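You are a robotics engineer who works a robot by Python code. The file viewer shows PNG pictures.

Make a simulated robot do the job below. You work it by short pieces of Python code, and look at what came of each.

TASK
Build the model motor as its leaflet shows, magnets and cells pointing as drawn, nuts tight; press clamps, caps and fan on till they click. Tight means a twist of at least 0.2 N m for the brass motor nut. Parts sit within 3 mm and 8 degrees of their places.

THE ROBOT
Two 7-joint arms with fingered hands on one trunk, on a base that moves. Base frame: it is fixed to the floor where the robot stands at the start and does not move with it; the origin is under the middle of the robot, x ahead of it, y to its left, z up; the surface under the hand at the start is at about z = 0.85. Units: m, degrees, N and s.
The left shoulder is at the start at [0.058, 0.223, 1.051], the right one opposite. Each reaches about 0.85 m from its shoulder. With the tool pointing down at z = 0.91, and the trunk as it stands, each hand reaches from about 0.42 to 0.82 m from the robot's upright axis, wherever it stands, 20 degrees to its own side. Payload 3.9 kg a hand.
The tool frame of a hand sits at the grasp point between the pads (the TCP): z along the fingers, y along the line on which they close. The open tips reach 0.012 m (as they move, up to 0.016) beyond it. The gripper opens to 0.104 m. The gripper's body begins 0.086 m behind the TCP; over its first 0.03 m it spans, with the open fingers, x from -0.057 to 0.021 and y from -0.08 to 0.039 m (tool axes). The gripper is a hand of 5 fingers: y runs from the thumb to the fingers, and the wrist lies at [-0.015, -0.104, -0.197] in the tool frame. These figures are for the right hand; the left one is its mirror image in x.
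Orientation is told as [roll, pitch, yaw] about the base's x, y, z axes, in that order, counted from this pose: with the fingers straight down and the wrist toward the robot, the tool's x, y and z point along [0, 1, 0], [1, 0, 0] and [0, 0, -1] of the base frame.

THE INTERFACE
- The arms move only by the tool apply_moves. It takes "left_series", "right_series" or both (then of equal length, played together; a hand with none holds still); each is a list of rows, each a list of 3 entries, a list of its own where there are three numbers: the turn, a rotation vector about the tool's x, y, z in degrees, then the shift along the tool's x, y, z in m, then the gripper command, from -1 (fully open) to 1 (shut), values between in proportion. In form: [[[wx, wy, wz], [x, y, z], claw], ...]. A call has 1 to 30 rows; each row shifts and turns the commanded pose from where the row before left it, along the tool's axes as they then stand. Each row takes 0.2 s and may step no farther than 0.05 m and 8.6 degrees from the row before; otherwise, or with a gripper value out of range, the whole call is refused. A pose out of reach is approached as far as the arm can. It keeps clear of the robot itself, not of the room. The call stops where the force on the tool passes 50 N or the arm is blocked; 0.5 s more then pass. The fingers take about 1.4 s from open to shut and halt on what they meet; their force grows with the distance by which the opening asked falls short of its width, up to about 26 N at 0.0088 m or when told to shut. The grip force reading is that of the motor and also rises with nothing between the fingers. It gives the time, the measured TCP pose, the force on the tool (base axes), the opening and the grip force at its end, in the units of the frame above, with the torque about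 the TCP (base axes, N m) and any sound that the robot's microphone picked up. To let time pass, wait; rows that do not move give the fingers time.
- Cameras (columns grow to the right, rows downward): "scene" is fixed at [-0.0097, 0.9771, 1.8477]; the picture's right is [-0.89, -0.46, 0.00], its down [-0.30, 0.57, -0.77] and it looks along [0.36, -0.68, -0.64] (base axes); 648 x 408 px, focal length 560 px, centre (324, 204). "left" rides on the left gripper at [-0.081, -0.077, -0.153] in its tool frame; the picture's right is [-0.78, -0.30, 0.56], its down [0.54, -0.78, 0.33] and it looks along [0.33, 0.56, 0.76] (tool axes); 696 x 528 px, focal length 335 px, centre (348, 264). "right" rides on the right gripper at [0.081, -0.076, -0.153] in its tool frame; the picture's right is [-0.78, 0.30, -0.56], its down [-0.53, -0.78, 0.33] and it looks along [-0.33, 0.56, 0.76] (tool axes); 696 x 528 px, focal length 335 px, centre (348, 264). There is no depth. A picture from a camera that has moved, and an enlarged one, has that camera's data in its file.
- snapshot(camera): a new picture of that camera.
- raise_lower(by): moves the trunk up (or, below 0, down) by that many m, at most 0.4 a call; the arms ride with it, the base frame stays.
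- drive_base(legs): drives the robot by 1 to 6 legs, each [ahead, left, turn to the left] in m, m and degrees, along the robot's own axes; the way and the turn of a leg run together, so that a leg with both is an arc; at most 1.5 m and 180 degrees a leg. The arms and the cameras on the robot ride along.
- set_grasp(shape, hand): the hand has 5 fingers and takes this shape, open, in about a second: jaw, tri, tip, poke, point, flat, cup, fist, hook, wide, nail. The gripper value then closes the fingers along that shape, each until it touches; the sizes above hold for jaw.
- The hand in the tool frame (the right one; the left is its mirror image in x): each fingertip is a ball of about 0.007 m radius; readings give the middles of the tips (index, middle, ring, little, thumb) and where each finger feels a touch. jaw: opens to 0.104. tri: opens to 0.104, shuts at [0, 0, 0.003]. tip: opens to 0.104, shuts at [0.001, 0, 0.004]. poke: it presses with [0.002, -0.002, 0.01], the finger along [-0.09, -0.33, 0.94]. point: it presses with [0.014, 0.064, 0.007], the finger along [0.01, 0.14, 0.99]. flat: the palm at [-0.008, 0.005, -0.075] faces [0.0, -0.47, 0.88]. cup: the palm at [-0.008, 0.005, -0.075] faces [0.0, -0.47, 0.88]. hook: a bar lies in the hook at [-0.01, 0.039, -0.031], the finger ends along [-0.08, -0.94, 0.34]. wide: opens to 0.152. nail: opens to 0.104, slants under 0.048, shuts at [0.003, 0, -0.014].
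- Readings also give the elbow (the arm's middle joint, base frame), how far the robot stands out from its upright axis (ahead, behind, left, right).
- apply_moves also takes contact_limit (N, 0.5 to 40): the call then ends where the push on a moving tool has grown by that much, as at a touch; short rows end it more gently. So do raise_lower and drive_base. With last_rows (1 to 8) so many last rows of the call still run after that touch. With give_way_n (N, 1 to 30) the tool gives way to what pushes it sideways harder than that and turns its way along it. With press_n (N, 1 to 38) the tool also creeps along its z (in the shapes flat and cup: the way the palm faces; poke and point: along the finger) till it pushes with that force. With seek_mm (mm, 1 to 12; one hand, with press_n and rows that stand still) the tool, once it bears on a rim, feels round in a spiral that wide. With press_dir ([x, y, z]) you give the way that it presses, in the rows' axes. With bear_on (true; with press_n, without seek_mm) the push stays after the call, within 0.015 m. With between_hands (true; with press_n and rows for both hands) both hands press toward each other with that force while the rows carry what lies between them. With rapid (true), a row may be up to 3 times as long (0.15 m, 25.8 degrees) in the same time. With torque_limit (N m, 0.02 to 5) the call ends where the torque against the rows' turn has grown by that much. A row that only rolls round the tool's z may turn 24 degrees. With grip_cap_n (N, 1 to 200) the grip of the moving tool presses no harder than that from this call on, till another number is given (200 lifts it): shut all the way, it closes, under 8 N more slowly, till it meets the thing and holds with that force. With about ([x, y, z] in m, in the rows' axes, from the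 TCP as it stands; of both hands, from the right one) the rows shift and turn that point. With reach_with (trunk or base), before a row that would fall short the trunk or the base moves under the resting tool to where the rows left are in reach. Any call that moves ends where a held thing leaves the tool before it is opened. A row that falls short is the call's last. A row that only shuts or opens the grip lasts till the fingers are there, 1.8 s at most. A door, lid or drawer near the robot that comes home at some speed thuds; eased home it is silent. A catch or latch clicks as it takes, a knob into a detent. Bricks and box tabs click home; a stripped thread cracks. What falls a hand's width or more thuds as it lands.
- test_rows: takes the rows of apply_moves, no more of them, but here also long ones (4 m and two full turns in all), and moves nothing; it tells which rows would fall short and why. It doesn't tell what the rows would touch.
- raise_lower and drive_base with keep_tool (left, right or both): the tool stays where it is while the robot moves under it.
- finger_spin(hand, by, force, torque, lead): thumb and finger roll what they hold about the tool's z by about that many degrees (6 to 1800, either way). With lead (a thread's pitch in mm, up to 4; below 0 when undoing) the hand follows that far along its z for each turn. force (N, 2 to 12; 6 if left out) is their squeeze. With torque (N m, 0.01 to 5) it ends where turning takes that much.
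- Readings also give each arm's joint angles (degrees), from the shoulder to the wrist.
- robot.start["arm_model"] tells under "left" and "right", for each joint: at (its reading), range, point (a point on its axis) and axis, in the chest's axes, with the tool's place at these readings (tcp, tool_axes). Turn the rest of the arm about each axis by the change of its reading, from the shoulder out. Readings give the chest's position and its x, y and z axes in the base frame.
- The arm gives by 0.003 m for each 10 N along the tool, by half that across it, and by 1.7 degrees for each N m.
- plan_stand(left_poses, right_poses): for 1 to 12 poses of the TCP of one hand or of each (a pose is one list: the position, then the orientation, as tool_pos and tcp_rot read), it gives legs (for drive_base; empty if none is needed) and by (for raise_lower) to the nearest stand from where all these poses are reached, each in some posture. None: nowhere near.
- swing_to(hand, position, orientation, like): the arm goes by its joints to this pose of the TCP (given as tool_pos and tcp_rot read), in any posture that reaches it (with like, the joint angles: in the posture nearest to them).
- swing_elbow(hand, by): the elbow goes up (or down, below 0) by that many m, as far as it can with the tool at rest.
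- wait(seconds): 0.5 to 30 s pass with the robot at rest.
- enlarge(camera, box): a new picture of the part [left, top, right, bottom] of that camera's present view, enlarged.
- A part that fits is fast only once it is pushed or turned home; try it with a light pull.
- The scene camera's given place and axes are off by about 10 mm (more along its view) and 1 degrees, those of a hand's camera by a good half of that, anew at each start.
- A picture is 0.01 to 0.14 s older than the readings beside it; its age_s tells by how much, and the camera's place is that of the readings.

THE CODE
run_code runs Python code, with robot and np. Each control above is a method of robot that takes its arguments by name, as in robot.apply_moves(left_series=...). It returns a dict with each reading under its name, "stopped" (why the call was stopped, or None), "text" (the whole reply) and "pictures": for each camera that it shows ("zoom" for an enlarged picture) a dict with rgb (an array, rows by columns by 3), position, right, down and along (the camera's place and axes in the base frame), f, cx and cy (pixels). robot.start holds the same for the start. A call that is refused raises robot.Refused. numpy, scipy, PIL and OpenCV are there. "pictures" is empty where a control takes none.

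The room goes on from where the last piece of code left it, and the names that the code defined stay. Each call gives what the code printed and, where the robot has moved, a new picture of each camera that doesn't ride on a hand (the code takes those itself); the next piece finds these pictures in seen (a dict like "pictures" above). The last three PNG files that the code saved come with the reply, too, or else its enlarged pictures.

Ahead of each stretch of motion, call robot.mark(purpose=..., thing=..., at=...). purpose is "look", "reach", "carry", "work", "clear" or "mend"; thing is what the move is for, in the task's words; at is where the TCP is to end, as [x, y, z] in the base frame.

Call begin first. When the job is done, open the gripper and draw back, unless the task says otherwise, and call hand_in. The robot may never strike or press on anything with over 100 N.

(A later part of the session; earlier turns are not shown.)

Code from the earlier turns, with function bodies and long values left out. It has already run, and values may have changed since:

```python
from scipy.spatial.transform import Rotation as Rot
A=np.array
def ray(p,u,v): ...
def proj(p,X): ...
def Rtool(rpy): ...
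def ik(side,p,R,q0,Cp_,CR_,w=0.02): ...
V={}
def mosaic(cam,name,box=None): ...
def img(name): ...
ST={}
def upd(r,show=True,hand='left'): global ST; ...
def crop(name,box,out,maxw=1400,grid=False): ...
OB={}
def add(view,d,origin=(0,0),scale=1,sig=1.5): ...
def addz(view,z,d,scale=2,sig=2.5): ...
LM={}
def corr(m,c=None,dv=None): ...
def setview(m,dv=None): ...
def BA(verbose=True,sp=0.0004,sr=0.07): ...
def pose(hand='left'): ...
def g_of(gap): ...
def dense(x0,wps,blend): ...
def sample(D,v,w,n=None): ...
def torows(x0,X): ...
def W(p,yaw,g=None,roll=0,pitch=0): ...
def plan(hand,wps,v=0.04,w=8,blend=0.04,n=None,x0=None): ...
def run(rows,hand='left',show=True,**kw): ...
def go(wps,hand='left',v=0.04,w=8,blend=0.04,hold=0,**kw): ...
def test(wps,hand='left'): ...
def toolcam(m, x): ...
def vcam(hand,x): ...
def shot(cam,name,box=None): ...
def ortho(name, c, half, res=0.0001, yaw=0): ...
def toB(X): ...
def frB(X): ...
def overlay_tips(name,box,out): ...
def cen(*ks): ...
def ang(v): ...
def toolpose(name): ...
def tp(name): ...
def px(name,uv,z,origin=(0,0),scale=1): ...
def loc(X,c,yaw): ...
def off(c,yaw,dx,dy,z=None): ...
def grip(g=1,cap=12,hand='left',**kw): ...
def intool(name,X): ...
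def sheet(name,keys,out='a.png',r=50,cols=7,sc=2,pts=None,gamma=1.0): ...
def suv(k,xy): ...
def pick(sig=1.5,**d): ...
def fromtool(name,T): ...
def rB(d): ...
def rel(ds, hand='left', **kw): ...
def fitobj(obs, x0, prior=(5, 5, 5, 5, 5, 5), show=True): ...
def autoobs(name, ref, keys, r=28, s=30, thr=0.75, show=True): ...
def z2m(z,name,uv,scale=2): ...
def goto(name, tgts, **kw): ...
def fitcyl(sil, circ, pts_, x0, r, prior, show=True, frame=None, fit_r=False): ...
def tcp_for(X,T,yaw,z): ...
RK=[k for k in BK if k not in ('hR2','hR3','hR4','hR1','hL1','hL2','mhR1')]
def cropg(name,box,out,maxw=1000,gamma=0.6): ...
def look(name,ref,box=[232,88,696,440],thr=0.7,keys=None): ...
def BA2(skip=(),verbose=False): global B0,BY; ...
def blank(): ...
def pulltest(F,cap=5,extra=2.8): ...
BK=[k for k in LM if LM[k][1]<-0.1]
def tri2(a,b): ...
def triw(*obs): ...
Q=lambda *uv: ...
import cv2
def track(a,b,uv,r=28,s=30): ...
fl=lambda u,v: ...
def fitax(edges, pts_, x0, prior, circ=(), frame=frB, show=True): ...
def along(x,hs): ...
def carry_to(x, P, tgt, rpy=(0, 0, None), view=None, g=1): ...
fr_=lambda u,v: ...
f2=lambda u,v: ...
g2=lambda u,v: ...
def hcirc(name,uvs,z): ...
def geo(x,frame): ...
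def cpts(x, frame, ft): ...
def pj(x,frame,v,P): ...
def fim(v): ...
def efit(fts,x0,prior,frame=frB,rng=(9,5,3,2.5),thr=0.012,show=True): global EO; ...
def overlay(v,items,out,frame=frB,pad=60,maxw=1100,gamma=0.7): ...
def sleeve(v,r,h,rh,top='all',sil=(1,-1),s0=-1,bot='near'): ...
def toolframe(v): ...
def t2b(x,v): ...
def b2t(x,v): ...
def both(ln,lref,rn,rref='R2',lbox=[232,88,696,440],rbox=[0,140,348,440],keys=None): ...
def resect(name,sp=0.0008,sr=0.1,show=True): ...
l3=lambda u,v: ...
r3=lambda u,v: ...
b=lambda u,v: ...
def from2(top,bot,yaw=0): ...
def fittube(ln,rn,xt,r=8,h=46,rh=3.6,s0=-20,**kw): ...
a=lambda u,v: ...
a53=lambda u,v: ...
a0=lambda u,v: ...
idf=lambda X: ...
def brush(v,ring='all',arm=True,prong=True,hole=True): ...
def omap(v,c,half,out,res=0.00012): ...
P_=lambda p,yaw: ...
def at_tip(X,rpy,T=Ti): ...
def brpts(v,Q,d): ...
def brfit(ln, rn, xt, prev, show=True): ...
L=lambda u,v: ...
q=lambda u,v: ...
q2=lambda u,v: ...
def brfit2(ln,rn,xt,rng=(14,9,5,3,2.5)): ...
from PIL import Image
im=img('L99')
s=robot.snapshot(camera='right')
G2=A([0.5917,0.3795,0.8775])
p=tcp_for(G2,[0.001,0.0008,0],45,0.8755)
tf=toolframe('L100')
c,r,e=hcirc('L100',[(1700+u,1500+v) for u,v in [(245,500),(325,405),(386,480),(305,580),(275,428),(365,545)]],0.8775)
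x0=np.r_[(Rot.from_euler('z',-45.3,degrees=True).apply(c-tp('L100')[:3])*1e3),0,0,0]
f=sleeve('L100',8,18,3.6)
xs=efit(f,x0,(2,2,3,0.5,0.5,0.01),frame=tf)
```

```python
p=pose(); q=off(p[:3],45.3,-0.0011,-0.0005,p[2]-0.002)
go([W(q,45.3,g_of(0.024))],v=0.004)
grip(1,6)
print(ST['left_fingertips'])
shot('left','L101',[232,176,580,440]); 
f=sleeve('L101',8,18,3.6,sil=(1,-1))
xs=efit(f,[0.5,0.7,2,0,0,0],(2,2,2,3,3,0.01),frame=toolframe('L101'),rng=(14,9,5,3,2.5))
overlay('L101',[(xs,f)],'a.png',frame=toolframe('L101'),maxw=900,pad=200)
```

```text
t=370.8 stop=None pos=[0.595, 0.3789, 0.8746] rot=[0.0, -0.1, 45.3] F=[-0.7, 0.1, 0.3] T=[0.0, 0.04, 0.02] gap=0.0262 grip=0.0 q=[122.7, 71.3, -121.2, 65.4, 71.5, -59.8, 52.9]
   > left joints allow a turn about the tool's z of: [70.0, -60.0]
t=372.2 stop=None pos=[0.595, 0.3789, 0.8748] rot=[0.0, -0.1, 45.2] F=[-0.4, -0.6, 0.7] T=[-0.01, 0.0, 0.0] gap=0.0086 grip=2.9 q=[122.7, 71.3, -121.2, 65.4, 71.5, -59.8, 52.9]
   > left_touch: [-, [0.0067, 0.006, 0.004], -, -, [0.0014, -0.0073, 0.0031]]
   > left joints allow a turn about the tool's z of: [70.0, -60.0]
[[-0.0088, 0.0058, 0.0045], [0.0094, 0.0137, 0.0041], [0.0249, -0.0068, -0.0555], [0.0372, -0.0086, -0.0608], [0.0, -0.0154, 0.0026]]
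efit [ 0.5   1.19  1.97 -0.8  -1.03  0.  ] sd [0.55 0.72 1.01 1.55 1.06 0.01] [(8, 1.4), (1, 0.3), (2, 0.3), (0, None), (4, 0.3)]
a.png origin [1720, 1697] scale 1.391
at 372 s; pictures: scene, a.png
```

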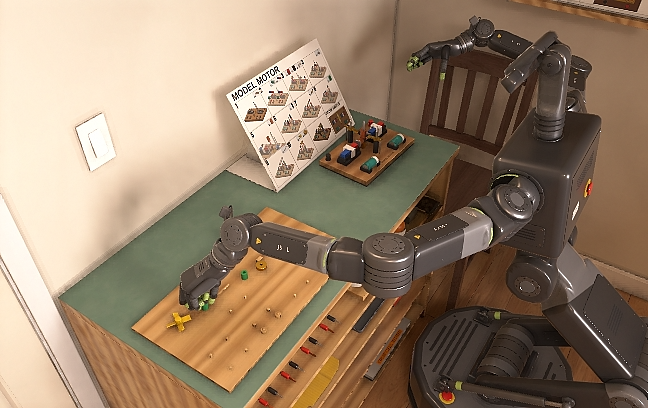

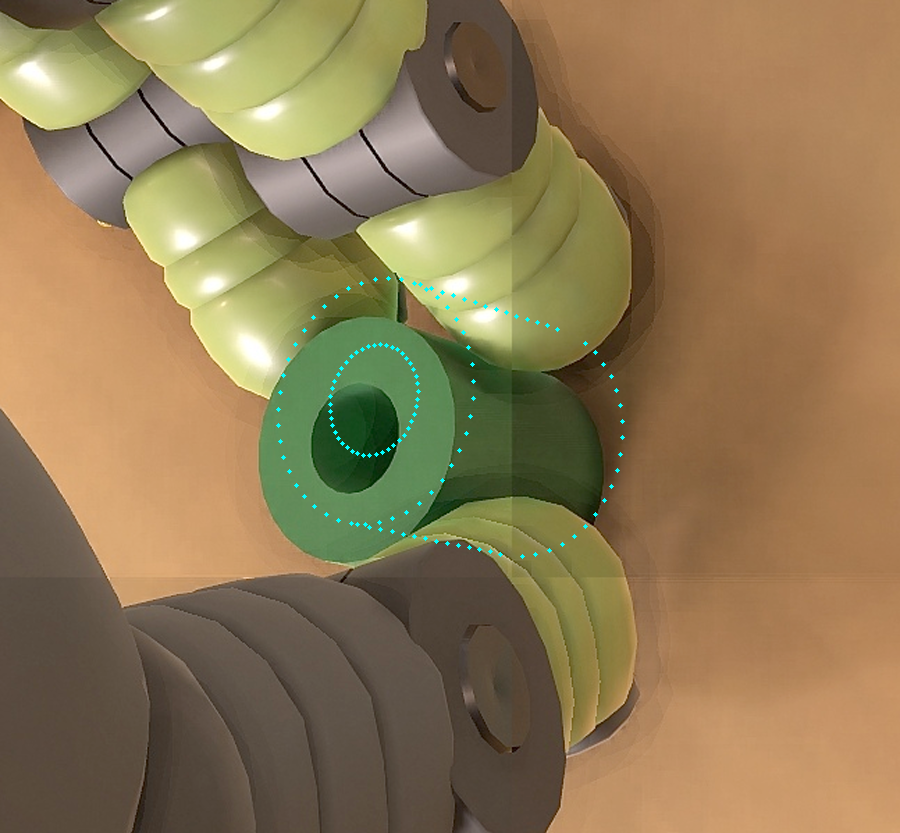

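```python
def fit_in(v,uvc,z,r=8,h=18,rh=3.6,sil=(1,-1),pr=(2,2,2,3,3,0.01),out='a.png',rng=(9,5,3,2.5),tilt=(0,0)):
    # start from the picture's hole centre at height z over the TCP (mm)
    p,R=toolpose(v); Rz=R@Rtool([0,0,0]).T; o,d=ray(V[v],*uvc); ol=Rz.T@(o-p); dl=Rz.T@d; t=(z*1e-3-ol[2])/dl[2]; c=(ol+t*dl)*1e3
    f=sleeve(v,r,h,rh,sil=sil); x=efit(f,np.r_[c,tilt,0],pr,frame=toolframe(v),rng=rng)
    if out: overlay(v,[(x,f)],out,frame=toolframe(v),maxw=900,pad=150)
    return x
xs=fit_in('L101',(1720+355/1.391,1697+438/1.391),1.0)
print(ST['text'])
```

```text
efit [-1.02  3.57  1.72 -0.02  0.04 -0.  ] sd [0.22 0.27 0.44 0.31 0.46 0.01] [(43, 0.2), (40, 0.1), (5, 1.1), (3, 0.3), (9, 0.1)]
a.png origin [1756, 1774] scale 1.6453
clock: 372.2
left_tool_pos: [0.595, 0.3789, 0.8748]
left_tcp_rot: [0.0, -0.1, 45.2]
left_ft_force: [-0.4, -0.6, 0.7]
left_mean force: [-0.1, -0.11, 0.12]
left_wrist_torque: [-0.01, 0.0, 0.0]
left_finger_gap: 0.0086
left_gripper_force: 2.9
left_shape: tri
left_fingertips: [[-0.0088, 0.0058, 0.0045], [0.0094, 0.0137, 0.0041], [0.0249, -0.0068, -0.0555], [0.0372, -0.0086, -0.0608], [0.0, -0.0154, 0.0026]]
left_touch: [-, [0.0067, 0.006, 0.004], -, -, [0.0014, -0.0073, 0.0031]]
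left_joint angles: [122.7, 71.3, -121.2, 65.4, 71.5, -59.8, 52.9]
left_elbow: [0.2079, 0.2841, 1.0956]
right_tool_pos: [0.4506, -0.6497, 0.9982]
right_tcp_rot: [55.0, -5.1, -4.8]
right_ft_force: [0.4, 0.5, 0.9]
right_mean force: [-0.04, 0.01, 0.02]
right_wrist_torque: [-0.01, 0.01, -0.01]
right_finger_gap: 0.1035
right_gripper_force: 0.1
right_shape: jaw
right_fingertips: [[0.006, 0.0577, 0.0035], [-0.0108, 0.0592, 0.0045], [-0.0275, 0.0588, -0.0004], [-0.0431, 0.0572, -0.0185], [0.0001, -0.0583, 0.0024]]
right_joint angles: [66.4, 80.9, -45.6, 86.8, -45.2, 55.8, -172.6]
right_elbow: [0.0275, -0.7713, 1.0309]
left joints allow a turn about the tool's z of: [70.0, -60.0]
trunk travel left (down, up): [-0.177, 0.214]
robot x, y, heading: [-0.0269, -0.2176, -6.6]
stands out: [0.601, 0.422, 0.721, 0.61]
chest position: [-0.0084, -0.2189, 1.0618]
chest axes: [[0.98, -0.1174, -0.1607], [0.119, 0.9929, -0.0002], [0.1596, -0.0189, 0.987]]
at 372 s; pictures: a.png
```

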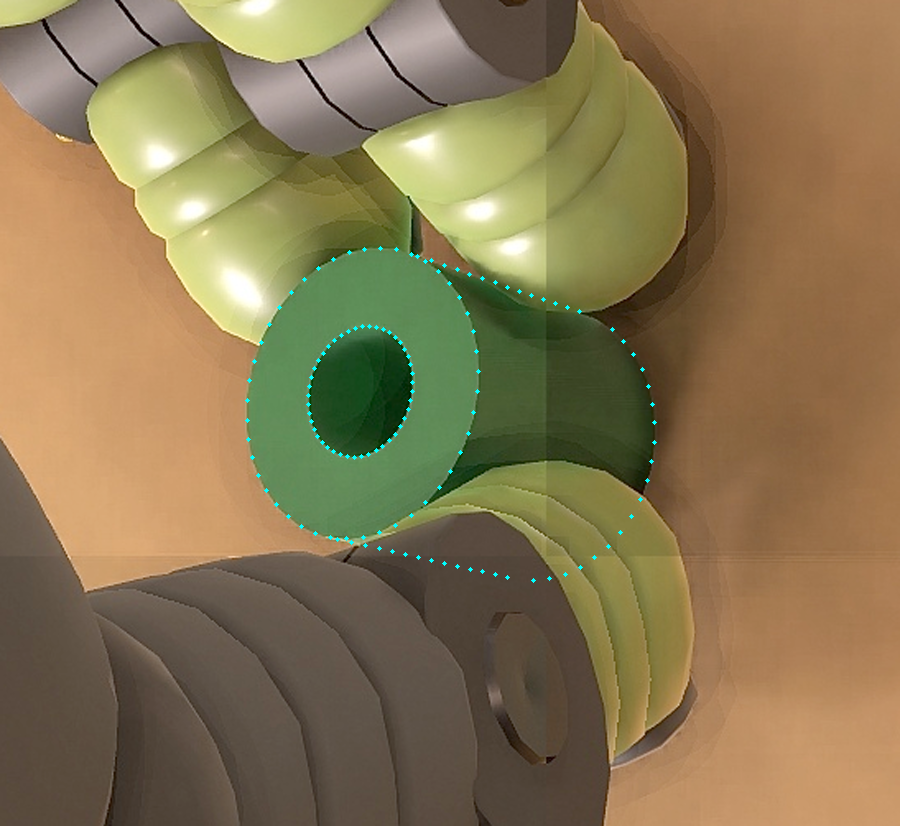

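```python
p=pose(); PF=frB(A([-46,0,963.5])*1e-3); PR=frB(A([46,0,963.5])*1e-3); print(PF,PR)
T=A([xs[1],xs[0],0])*1e-3
tg=tcp_for(PF,T,45,0.9635+0.012+0.018-0.0017)
robot.mark(purpose='carry',thing='green spacer',at=[float(a) for a in tcp_for(PF,T,45,0.9388)])
wps=[W(p[:3]+[0,0,0.035],45,1),W([0.575,0.27,0.975],45,1),W([0.50,-0.20,1.012],45,1),W(tg+[0,0,0.008],45,1),W(tg,45,1)]
go(wps,v=0.04,blend=0.03,grip_cap_n=6)
print(tg, ST['left_fingertips'])
shot('left','L102',[232,88,696,440])
crop('L102',[1500,700,4176,2640],'a.png',1400)
```

```text
[ 0.4811 -0.3296  0.9635] [ 0.5718 -0.3448  0.9635]
t=377.6 stop=None pos=[0.4826, -0.3334, 0.9913] rot=[0.1, 0.2, 44.8] F=[-0.2, -0.6, -0.3] T=[-0.02, -0.02, 0.0] gap=0.0043 grip=4.8 q=[126.3, -7.1, -100.0, 71.3, 89.3, -108.3, 122.6]
   > left_touch: [[-0.0033, 0.0023, 0.0034], [0.0068, 0.0068, 0.0041], -, -, [0.0023, -0.0063, 0.0035]]
   > left joints allow a turn about the tool's z of: [200.0, -30.0]
[ 0.4843 -0.3314  0.9918] [[-0.009, 0.0041, 0.0022], [0.0088, 0.0107, 0.0041], [0.0254, -0.0048, -0.0632], [0.0359, -0.0062, -0.0698], [-0.0002, -0.0132, 0.004]]
a.png origin [1500, 700] scale 0.5232
at 378 s; pictures: scene, a.png
```

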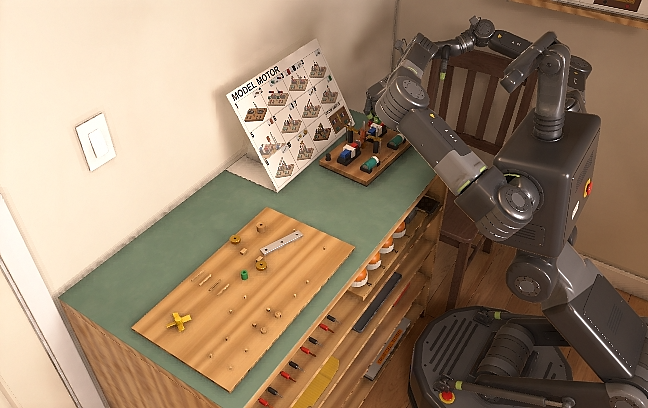

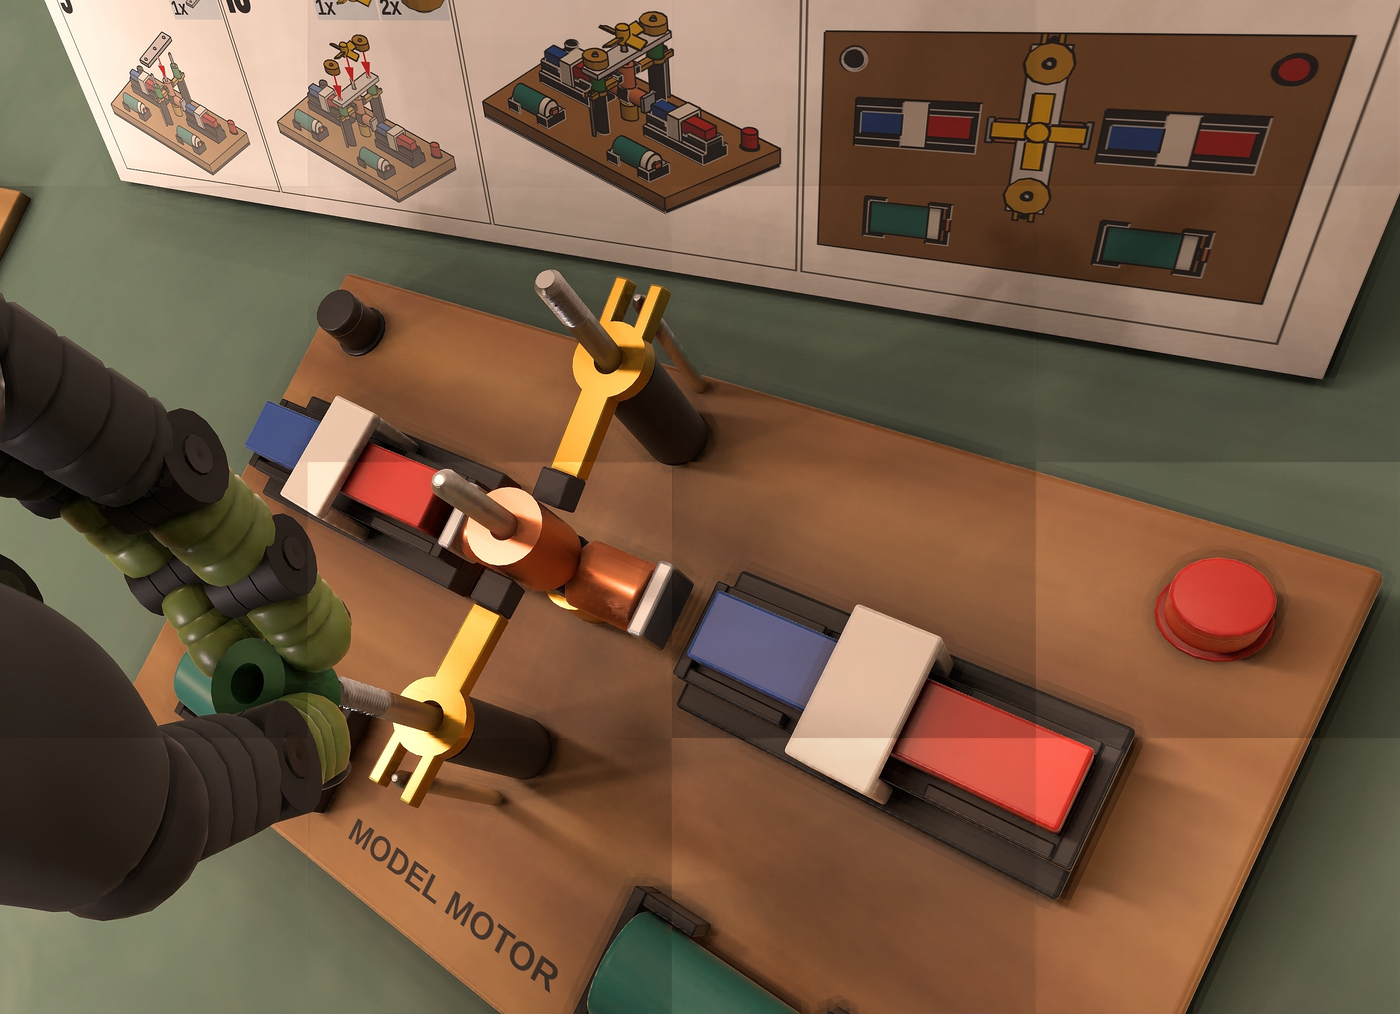

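```python
autoobs('L102','L60',BK,r=40,s=70,thr=0.7); resect('L102'); print('tool',np.round(toB(tp('L102')[:3])*1e3,2),np.round(tp('L102')[3:],2))
shot('right','R49',[0,140,348,440]); autoobs('R49','R2',RK,r=40,s=45,thr=0.7,show=False); resect('R49',show=False)
xs=fit_in('L102',(1500+248/0.5232,700+683/0.5232),1.7,sil=())
crop('R49',[150,1200,1150,2200],'b.png',1000)
```

```text
ncc {'bBL': 0.82, 'pinF': 0.39, 'pinR': 0.45, 'postF': 0.41, 'postR': 0.89, 'gL_bf': 0.86, 'gR_bf': 0.93}
L102 dv [-0.06 -0.44  0.31] [0.02 0.05 0.06] {'bBL': 3.9, 'postR': 0.5, 'gL_bf': 4.2, 'gR_bf': 1.3}
tool [-45.49  -3.55 990.22] [ 0.2   0.21 44.94]
efit [-0.68  3.51  1.99 -0.17 -1.15  0.  ] sd [0.26 0.31 0.51 0.38 0.66 0.01] [(27, 0.2), (44, 0.2), (9, 0.1)]
a.png origin [1753, 1770] scale 1.6423
b.png origin [150, 1200] scale 1.0
at 378 s; pictures: a.png, b.png
```

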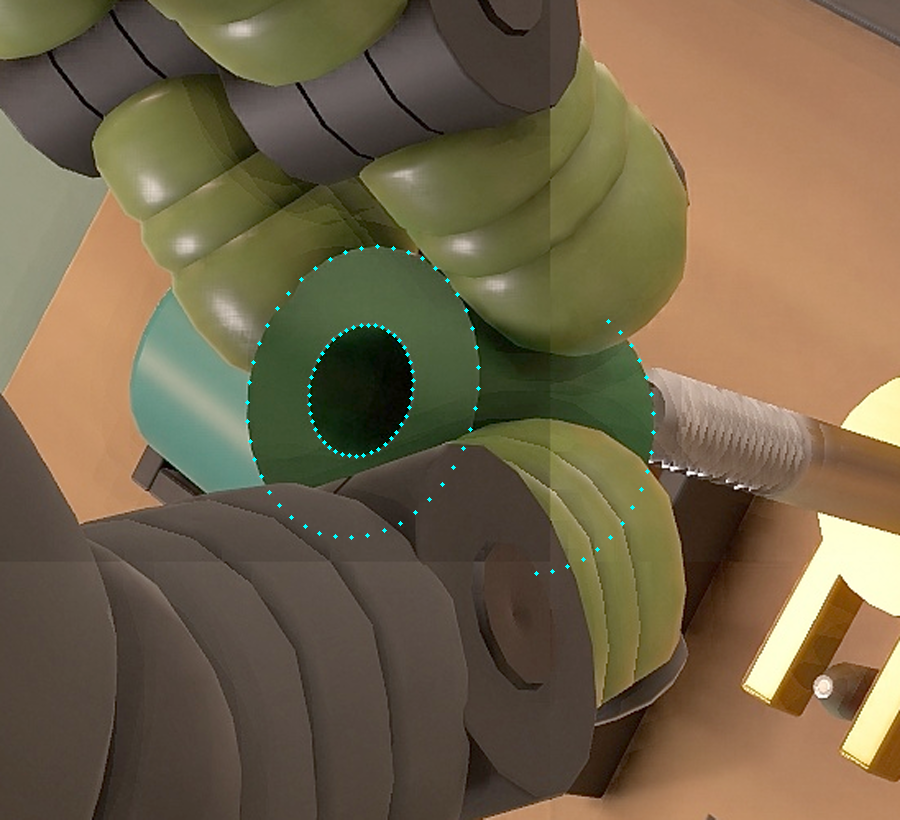

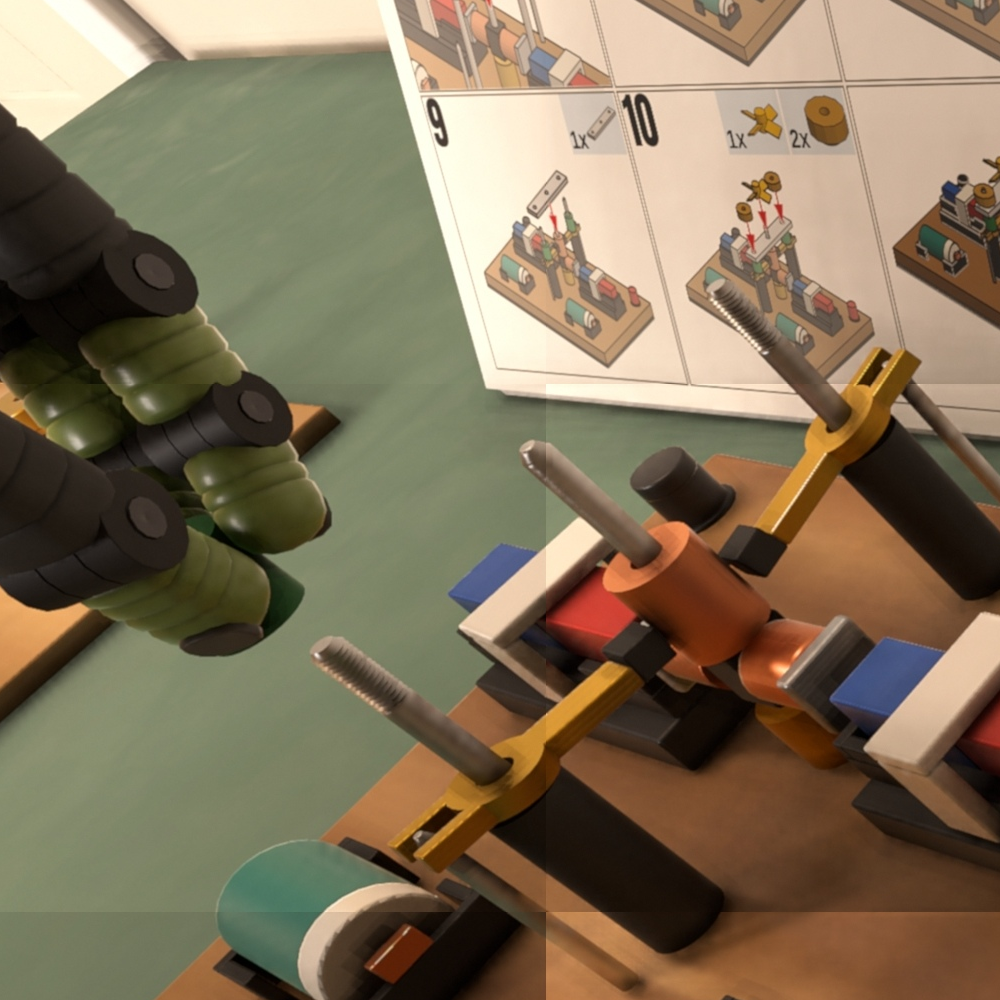

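```python
print({k:np.round(toB(LM[k])*1e3,1).tolist() for k in BK})
def marks(v,keys,out,R=40,cols=6,zoom=3):
    im=img(v); tiles=[]
    for k in keys:
        u=proj(V[v],LM[k])[0]; i=np.round(u).astype(int)
        if i.min()<R or i[0]+R>im.shape[1] or i[1]+R>im.shape[0]: continue
        t=im[i[1]-R:i[1]+R,i[0]-R:i[0]+R]
        if t.max()==0: continue
        t=cv2.resize((255*(t/255.)**0.75).astype(np.uint8),None,fx=zoom,fy=zoom,interpolation=cv2.INTER_CUBIC)
        c=((u-i+R)*zoom).astype(int); cv2.drawMarker(t,tuple(c.tolist()),(0,255,255),cv2.MARKER_CROSS,14,1)
        if (v,k) in OB: c=((A(OB[(v,k)][:2])-i+R)*zoom).astype(int); cv2.circle(t,tuple(c.tolist()),3,(255,0,255),1)
        cv2.putText(t,k,(3,14),0,0.5,(255,255,255),1); tiles.append((k,i-R,t))
    n=len(tiles); rows=-(-n//cols); S=2*R*zoom; o=np.zeros((rows*S,cols*S,3),np.uint8); global MK; MK={}
    for j,(k,org,t) in enumerate(tiles): o[(j//cols)*S:(j//cols+1)*S,(j%cols)*S:(j%cols+1)*S]=t; MK[k]=(v,org,A([(j%cols)*S,(j//cols)*S]),zoom)
    Image.fromarray(o).save(out)
def addm(d,sig=1.5):
    for k,uv in d.items():
        v,org,t0,z=MK[k]; u=org+(A(uv,float)-t0)/z; OB[(v,k)]=(u[0],u[1],sig)
marks('L102',BK,'a.png')
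```

```text
{'bBL': [63.9, 134.2, 871.8], 'bFL': [-104.4, 134.3, 871.9], 'bearing': [-0.0, 0.1, 889.5], 'blackpin': [46.1, 114.9, 884.2], 'hL1': [-58.2, 101.9, 884.4], 'hL2': [-91.4, 101.9, 884.5], 'hL3': [-58.2, 44.0, 884.0], 'hL4': [-91.3, 44.1, 883.7], 'mhL1': [11.4, 111.4, 896.4], 'mhL2': [11.5, 34.6, 896.7], 'mhL3': [-11.5, 34.4, 896.1], 'mhL4': [-11.8, 111.3, 896.0], 'pinF': [-61.1, 0.1, 926.4], 'pinR': [61.1, -0.4, 925.9], 'postF': [-46.1, 0.0, 963.4], 'postR': [46.1, 0.0, 963.6], 'tabL': [-74.7, 45.5, 890.0], 'tabR': [-75.0, -100.6, 890.3], 'bBR': [64.0, -134.1, 871.8], 'hR1': [-58.4, -43.9, 884.1], 'hR2': [-91.7, -43.6, 882.7], 'hR3': [-58.5, -102.1, 885.3], 'hR4': [-91.5, -102.0, 884.6], 'mhR1': [11.8, -34.4, 895.9], 'mhR2': [11.7, -111.6, 896.1], 'mhR3': [-11.6, -111.8, 896.0], 'mhR4': [-11.6, -34.3, 896.1], 'redpin': [46.3, -115.1, 883.7], 'gL_bf': [7.9, 107.6, 906.1], 'gL_rf': [8.3, 38.1, 906.3], 'gL_rn': [-6.9, 38.0, 906.1], 'redwash': [45.9, -115.1, 873.2], 'gR_bf': [8.6, -38.4, 905.5], 'gR_mf': [8.3, -73.4, 906.1], 'gR_mn': [-7.0, -73.6, 906.1], 'gR_rf': [8.3, -108.1, 906.2], 'gR_rn': [-7.1, -108.2, 906.5]}
at 378 s; pictures: a.png
```

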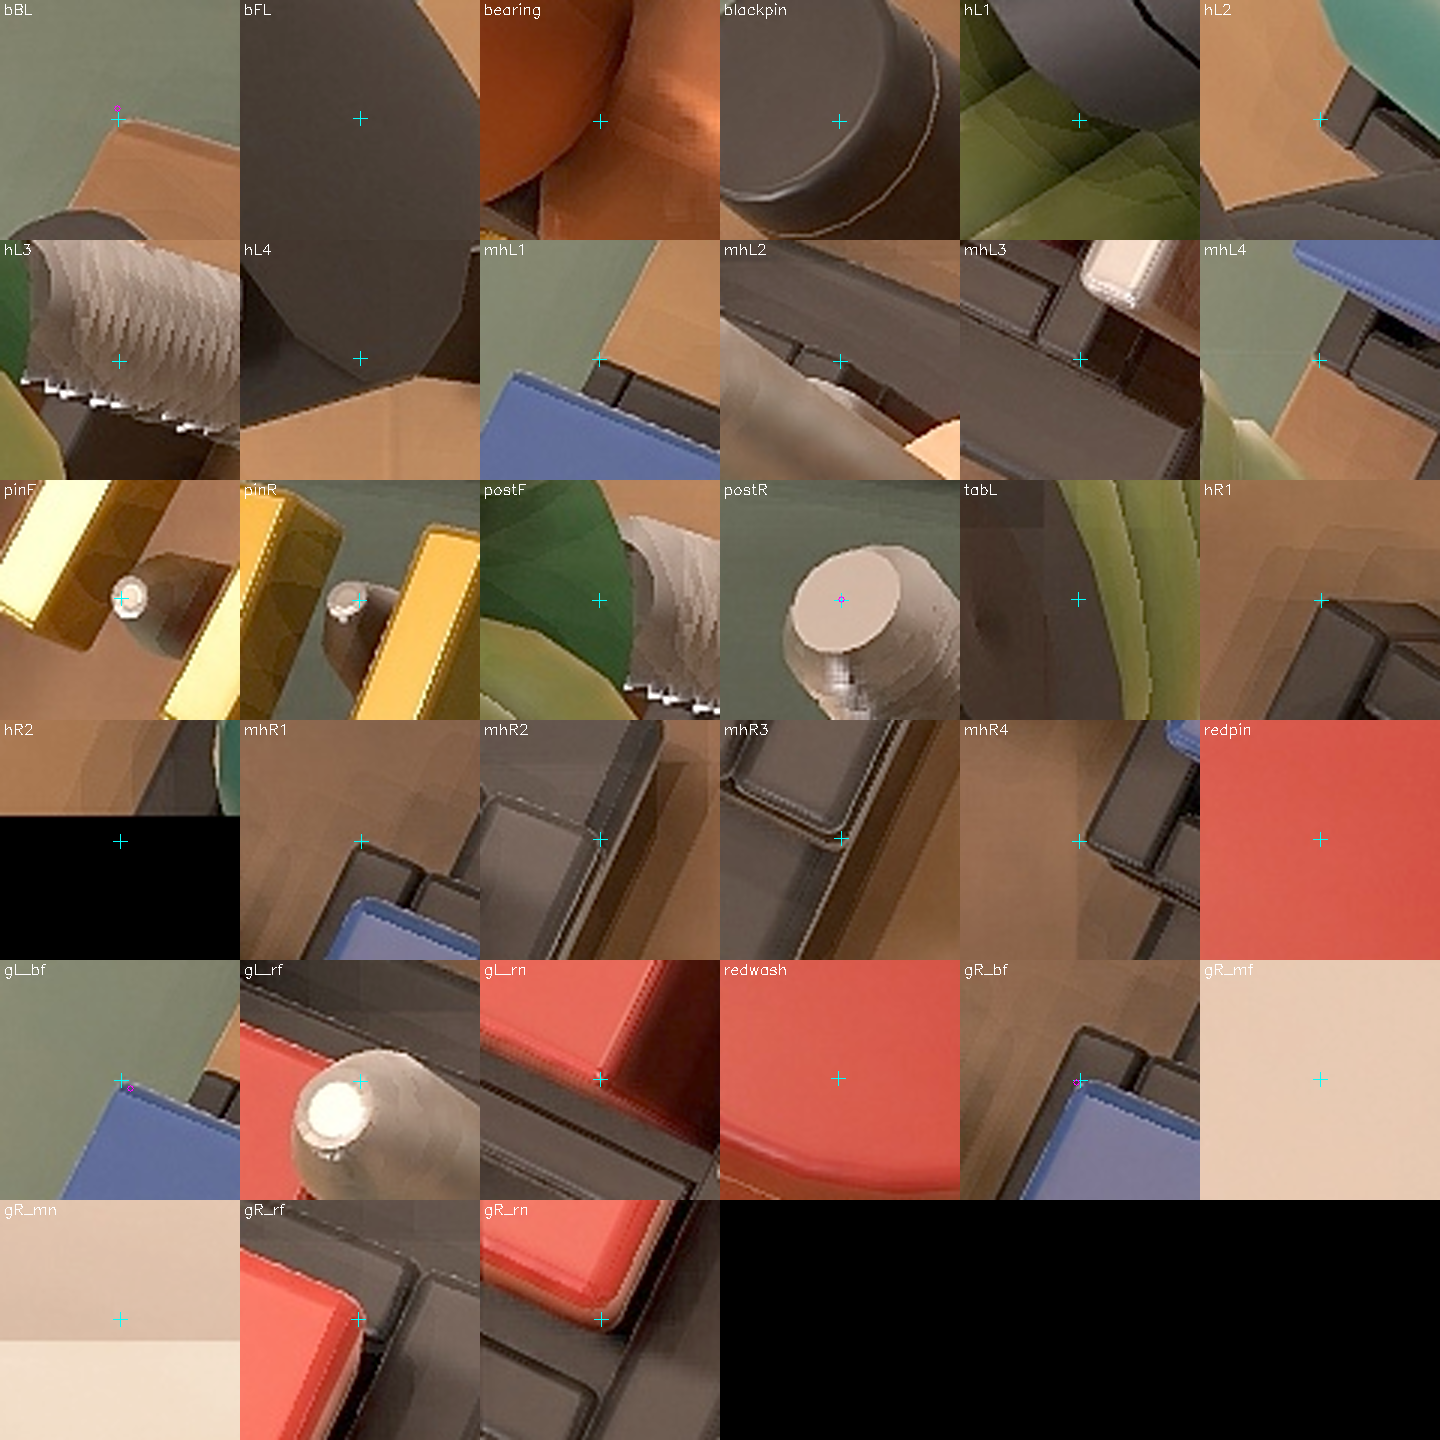

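```python
addm({'bBL':(121,121),'pinF':(129,596),'pinR':(347,597),'postR':(845,600),'hR1':(1325,600),'mhR1':(360,846),'gL_bf':(124,1083),'gR_bf':(1081,1083),'gR_rf':(362,1312),'gR_rn':(602,1316),'mhL4':(1316,357),'mhR3':(838,840),'mhR4':(1086,843)})
resect('L102'); print('tool',np.round(toB(tp('L102')[:3])*1e3,2),np.round(tp('L102')[3:],2))
f=sleeve('L102',8,18,3.6,sil=())+[('s','R49',8,-13,-17.5,1),('s','R49',8,-13,-17.5,-1),('c','R49',-18,8,'near')]
xb=efit(f,t2b(xs,'L102'),(2,2,2,3,3,0.01)); along(xb,(0,-18)); print(b2t(xb,'L102'))
overlay('R49',[(xb,f)],'a.png',maxw=700)
```

```text
L102 dv [-0.25 -0.31  0.48] [-0.01  0.03  0.03] {'bBL': 0.8, 'postR': 0.6, 'gL_bf': 0.9, 'gR_bf': 1.1, 'pinF': 2.0, 'pinR': 4.5, 'hR1': 0.6, 'mhR1': 2.0, 'gR_rf': 1.9, 'gR_rn': 0.3, 'mhL4': 2.1, 'mhR3': 2.0, 'mhR4': 1.8}
tool [-45.57  -3.5  990.33] [ 0.17  0.21 44.9 ]
efit [-48.51  -3.28 994.02   0.32   0.65  54.45] sd [0.06 0.16 0.19 0.45 0.9  0.01] [(21, 0.5), (37, 0.3), (5, 0.4), (1, 1.3), (1, 3.0), (11, 0.2)]
0 [-48.51  -3.28 994.02]
-18 [-48.71  -3.39 976.02]
[-1.5472  2.5342  3.6697  0.1504  0.441  -0.0046]
a.png origin [281, 1705] scale 2.9536
at 378 s; pictures: a.png
```

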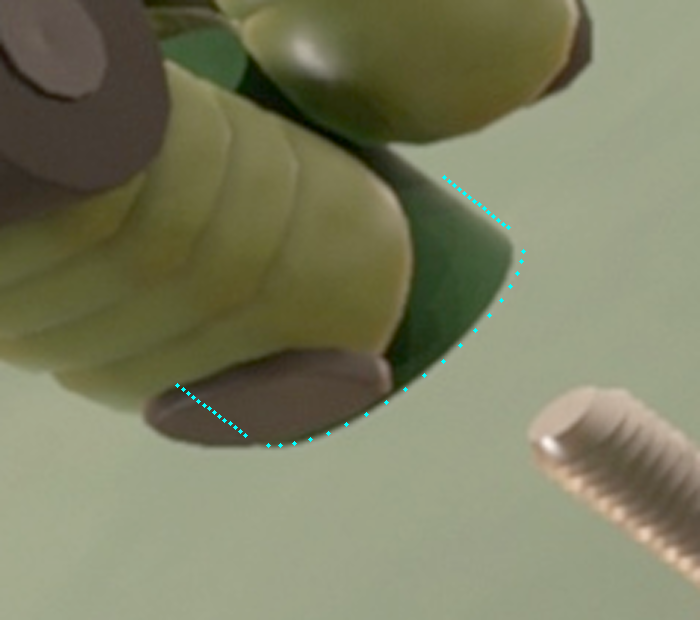

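```python
resect('R49'); marks('R49',['postF','postR','pinF','pinR','bBL','gR_bf','gL_bf'],'b.png',cols=4)
xa=t2b(xs,'L102'); along(xa,(0,-18))
overlay('R49',[(xa,f)],'a.png',maxw=700)
```

```text
R49 dv [-0.58  0.1  -0.83] [-0.12  0.   -0.01] {'bFL': 0.3, 'hL4': 1.4, 'postF': 0.6, 'postR': 2.9, 'tabL': 5.8, 'bBR': 1.0, 'mhR2': 1.4}
0 [-48.81  -2.01 992.33]
-18 [-48.64  -1.77 974.33]
a.png origin [286, 1709] scale 2.9787
at 378 s; pictures: b.png, a.png
```

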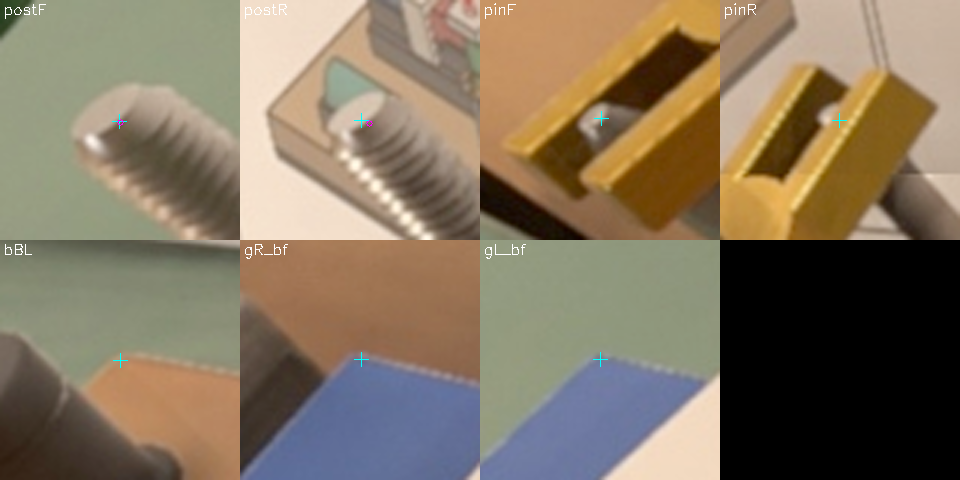

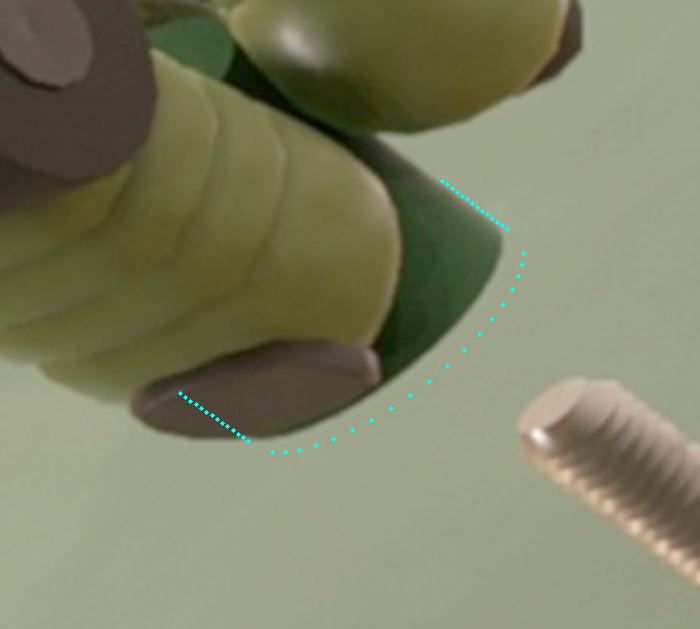

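```python
addm({'postF':(108,113),'postR':(357,111)},sig=0.5); addm({'gR_bf':(355,353),'gL_bf':(598,354)},sig=1.5); OB.pop(('R49','tabL'),None)
resect('R49')
xa=t2b(xs,'L102')
for s in (1,-1): print(s,pj(xa,frB,'R49',cpts(xa,frB,('s','R49',8,-13,-17.5,s))[0])[[0,-1]])
f=sleeve('L102',8,18,3.6,sil=())+[('s','R49',8,-11,-17,1),('c','R49',-18,8,(0,75))]
xb=efit(f,xa,(2,2,2,3,3,0.01)); along(xb,(0,-18)); print(b2t(xb,'L102'))
overlay('R49',[(xb,f)],'a.png',maxw=700)
```

```text
R49 dv [ 0.22  0.33 -2.39] [-0.04  0.01  0.06] {'bFL': 1.6, 'hL4': 2.4, 'postF': 0.6, 'postR': 0.2, 'bBR': 1.3, 'mhR2': 1.2, 'gR_bf': 0.7, 'gL_bf': 0.2}
1 [[ 342.5461 1838.6539]
 [ 365.705  1854.7653]]
-1 [[ 430.8889 1767.0599]
 [ 452.7421 1783.418 ]]
efit [-48.65  -2.72 993.24   0.03  -0.86  54.45] sd [0.06 0.19 0.23 0.46 0.6  0.01] [(27, 0.3), (37, 0.3), (7, 0.3), (0, None), (6, 0.3)]
0 [-48.65  -2.72 993.24]
-18 [-48.5   -2.49 975.24]
[-1.1655  2.9752  2.8926 -0.1394 -1.0707 -0.0002]
a.png origin [270, 1727] scale 2.8455
at 378 s; pictures: a.png
```

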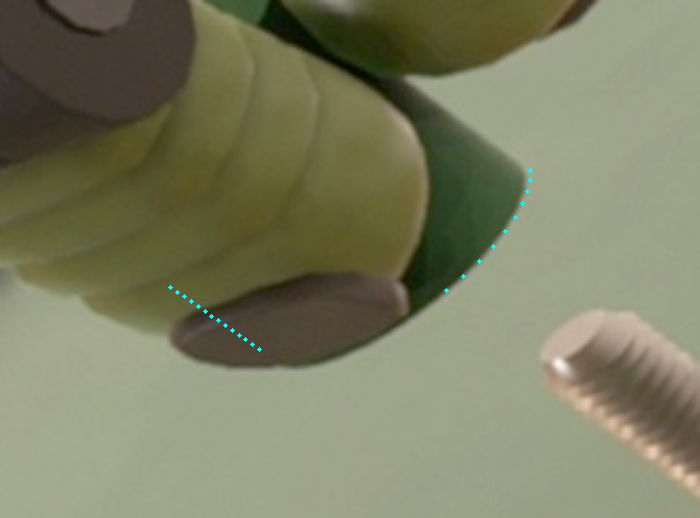

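```python
w=carry_to(xb,[0,0,-18],[-46,0,966.0],view='L102'); w[0]-=0.0005; w[1]-=0.0006
go([w],v=0.004,contact_limit=3,grip_cap_n=6); print(np.round(w,4))
xs=b2t(xb,'L102')
both('L103','L102','R50','R49')
def spfit(ln,rn,xs,rf=None):
    f=sleeve(ln,8,18,3.6,sil=())+(rf(rn) if rf else [('s',rn,8,-11,-17,-1),('c',rn,-18,8,(0,75))])
    x=efit(f,t2b(xs,ln),(1.5,1.5,1.5,2,2,0.01)); along(x,(0,-18)); return x,f
xb,f=spfit('L103','R50',xs)
overlay('R50',[(xb,f)],'a.png',maxw=700,pad=100); overlay('L103',[(xb,f)],'b.png',maxw=800,pad=150)
```

```text
t=379.0 stop=None pos=[0.4851, -0.3308, 0.9838] rot=[0.0, 0.8, 44.8] F=[0.0, 0.1, 0.9] T=[-0.02, 0.02, 0.02] gap=0.0053 grip=5.3 q=[125.4, -6.2, -100.2, 72.3, 88.9, -107.5, 123.2]
   > left_touch: [[-0.0025, 0.0019, 0.0025], [0.0075, 0.0073, 0.0046], -, -, [0.0024, -0.0069, 0.0034]]
   > left joints allow a turn about the tool's z of: [200.0, -30.0]
[ 0.4851 -0.3318  0.982   0.0724  1.0568 44.7995  1.    ]
L103 dv [-0.24 -1.11 -1.16] [-0.02  0.05  0.04] {'bBL': 1.3, 'pinF': 1.3, 'pinR': 4.9, 'postR': 1.2, 'hR1': 1.4, 'mhR1': 2.2, 'mhR3': 3.1, 'mhR4': 2.2, 'gL_bf': 0.8, 'gR_bf': 1.0, 'gR_rf': 2.1, 'gR_rn': 0.5}
tool [-44.17  -0.78 982.42] [-0.04  0.88 44.85]
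efit [-46.99   0.57 985.53   0.87   2.21  54.41] sd [0.06 0.17 0.22 0.56 0.85 0.01] [(24, 0.2), (39, 0.3), (6, 1.4), (0, None), (8, 0.3)]
0 [-46.99   0.57 985.53]
-18 [-47.62   0.16 967.55]
a.png origin [357, 1678] scale 2.5735
b.png origin [1749, 1765] scale 1.4572
at 379 s; pictures: scene, a.png, b.png
```

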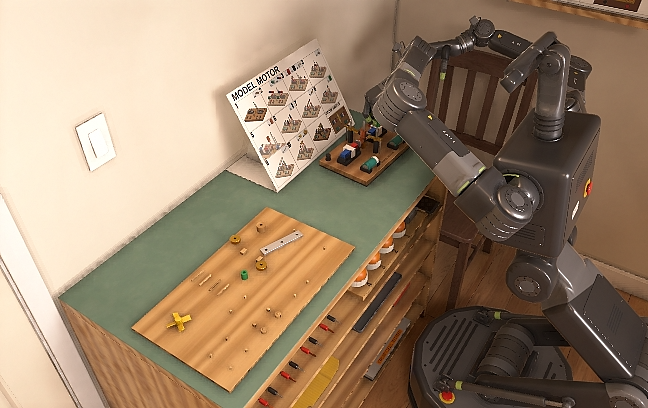

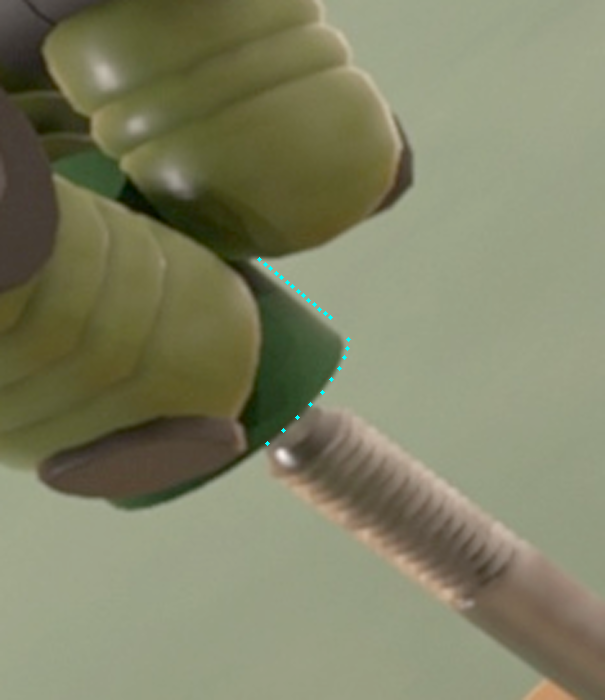

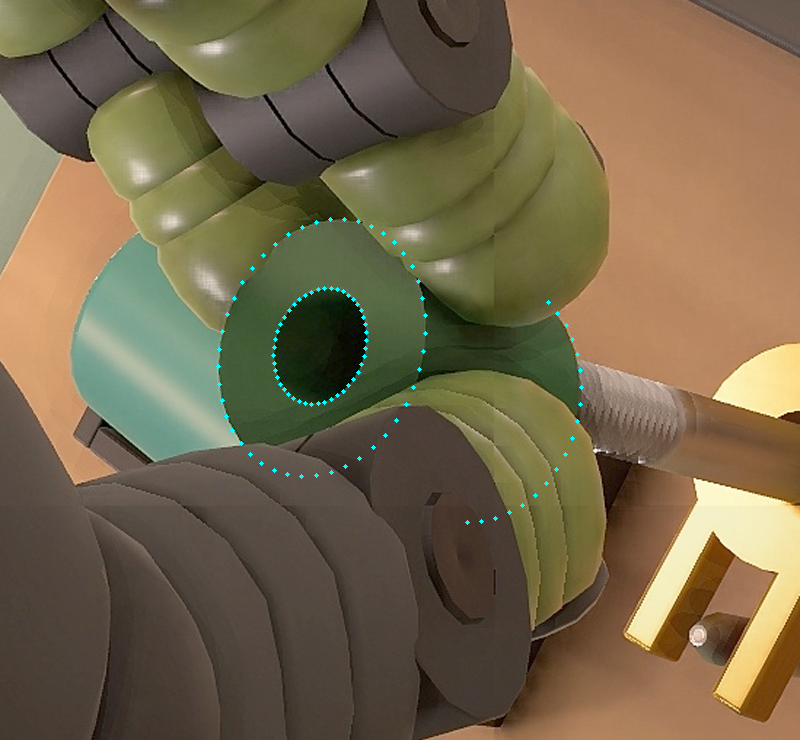

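```python
w1=carry_to(xb,[0,0,-18],[-46,0,965.5],rpy=(0.4,1.2,None),view='L103'); w2=list(w1); w2[2]-=0.011
go([w1,w2],v=0.002,blend=0.001,contact_limit=3,grip_cap_n=6); print(np.round(w2,4))
xs=b2t(xb,'L103')
both('L104','L103','R51','R49')
xb,f=spfit('L104','R51',xs)
overlay('R51',[(xb,f)],'a.png',maxw=700,pad=100); overlay('L104',[(xb,f)],'b.png',maxw=800,pad=150)
```

```text
t=381.2 stop=None pos=[0.4859, -0.331, 0.9713] rot=[-0.1, 0.1, 44.8] F=[0.1, -0.4, 0.2] T=[0.0, -0.01, 0.02] gap=0.0071 grip=4.4 q=[122.2, -5.9, -98.4, 73.3, 85.1, -109.0, 124.3]
   > left_touch: [[-0.0024, 0.0015, 0.0039], [0.0075, 0.007, 0.004], -, -, [0.0027, -0.0066, 0.0034]]
   > left joints allow a turn about the tool's z of: [200.0, -30.0]
[ 0.4864 -0.3313  0.9708 -0.4645 -0.2105 44.8115  1.    ]
L104 dv [-0.35  0.48  0.26] [-0.    0.15  0.08] {'bBL': 3.4, 'pinF': 2.0, 'pinR': 4.9, 'hR1': 1.2, 'mhR1': 1.8, 'mhR3': 3.8, 'mhR4': 2.2, 'gL_bf': 2.1, 'gR_bf': 2.0, 'gR_rf': 1.9, 'gR_rn': 0.3}
tool [-43.03   0.08 971.03] [-0.07  0.18 44.87]
efit [-46.62   1.75 974.01  -4.54   3.06  54.42] sd [0.06 0.18 0.22 0.51 0.64 0.01] [(18, 1.0), (37, 0.3), (3, 3.0), (10, 0.3), (8, 0.1)]
0 [-46.62   1.75 974.01]
-18 [-46.02   0.14 956.1 ]
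a.png origin [412, 1711] scale 2.6022
b.png origin [1749, 1771] scale 1.444
at 381 s; pictures: scene, a.png, b.png
```

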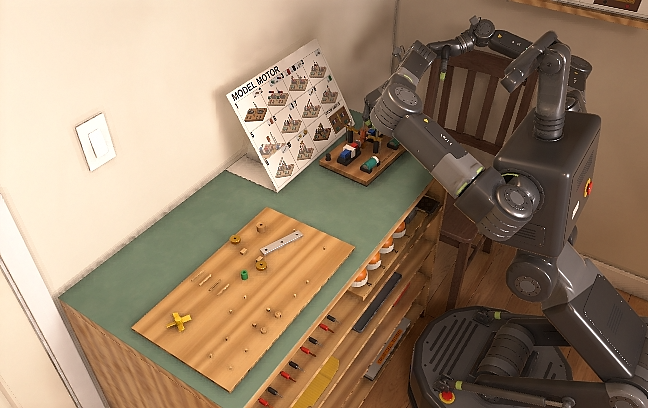

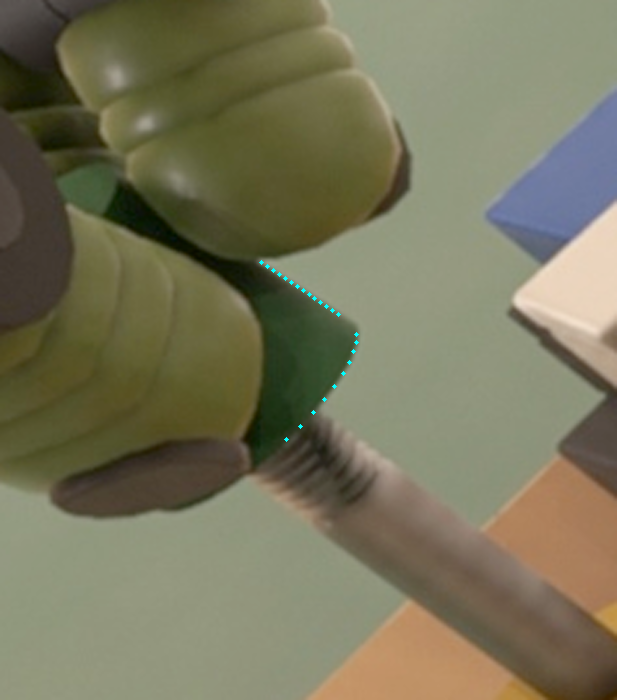

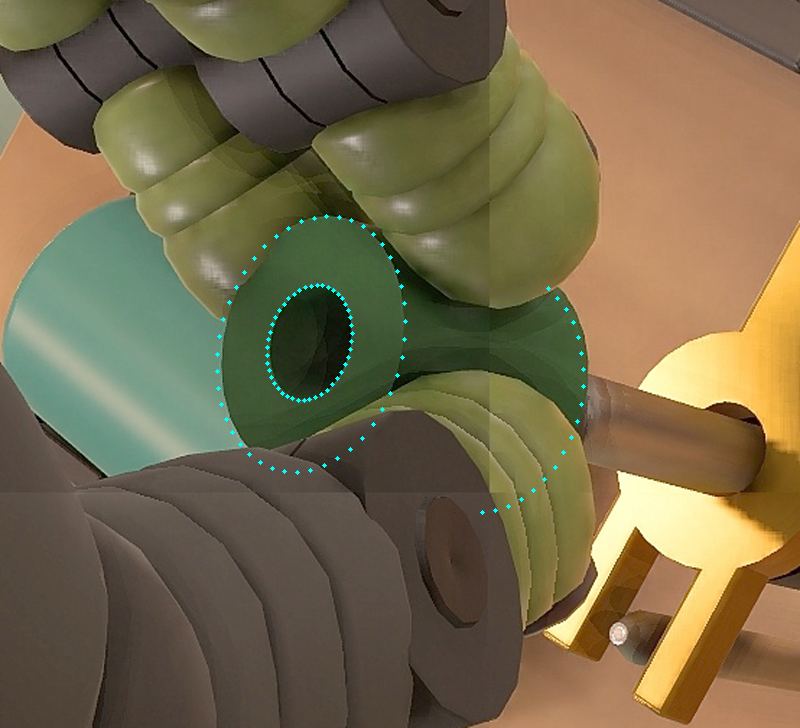

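```python
rel([(0.3,-1.2,-4),(0.3,-1.2,-28.5)],v=0.005,blend=0.002,contact_limit=4,grip_cap_n=6)
xs=b2t(xb,'L104'); xs[3:5]*=0.3
both('L105','L104','R52','R49')
xb,f=spfit('L105','R52',xs)
overlay('R52',[(xb,f)],'a.png',maxw=900,pad=200); overlay('L105',[(xb,f)],'b.png',maxw=1000,pad=300)
```

```text
t=383.3 stop=None pos=[0.4857, -0.332, 0.9421] rot=[-0.1, 0.1, 44.8] F=[0.2, 0.2, -0.2] T=[-0.02, 0.0, -0.01] gap=0.0055 grip=4.1 q=[119.3, -6.0, -99.7, 74.8, 83.3, -107.5, 126.6]
   > left_touch: [-, [0.0064, 0.0066, 0.0041], -, -, [0.0021, -0.0068, 0.0025]]
   > left joints allow a turn about the tool's z of: [210.0, -40.0]
L105 dv [0.02 0.81 0.26] [0.04 0.07 0.06] {'pinR': 6.2, 'hR1': 0.6, 'mhR1': 0.6, 'mhR3': 5.4, 'mhR4': 2.2, 'gL_bf': 1.1, 'gR_bf': 6.7, 'gR_rf': 1.1, 'gR_rn': 0.0}
tool [-42.49  -0.63 941.24] [ 0.01  0.11 44.88]
efit [-46.14   1.43 942.76  -0.64   0.74  54.44] sd [0.08 0.3  0.39 0.45 0.67 0.01] [(25, 0.4), (37, 0.4), (3, 0.9), (12, 0.2), (1, 0.5)]
0 [-46.14   1.43 942.76]
-18 [-46.11   1.13 924.76]
a.png origin [448, 1715] scale 1.9272
b.png origin [1601, 1622] scale 1.1792
at 383 s; pictures: scene, a.png, b.png
```

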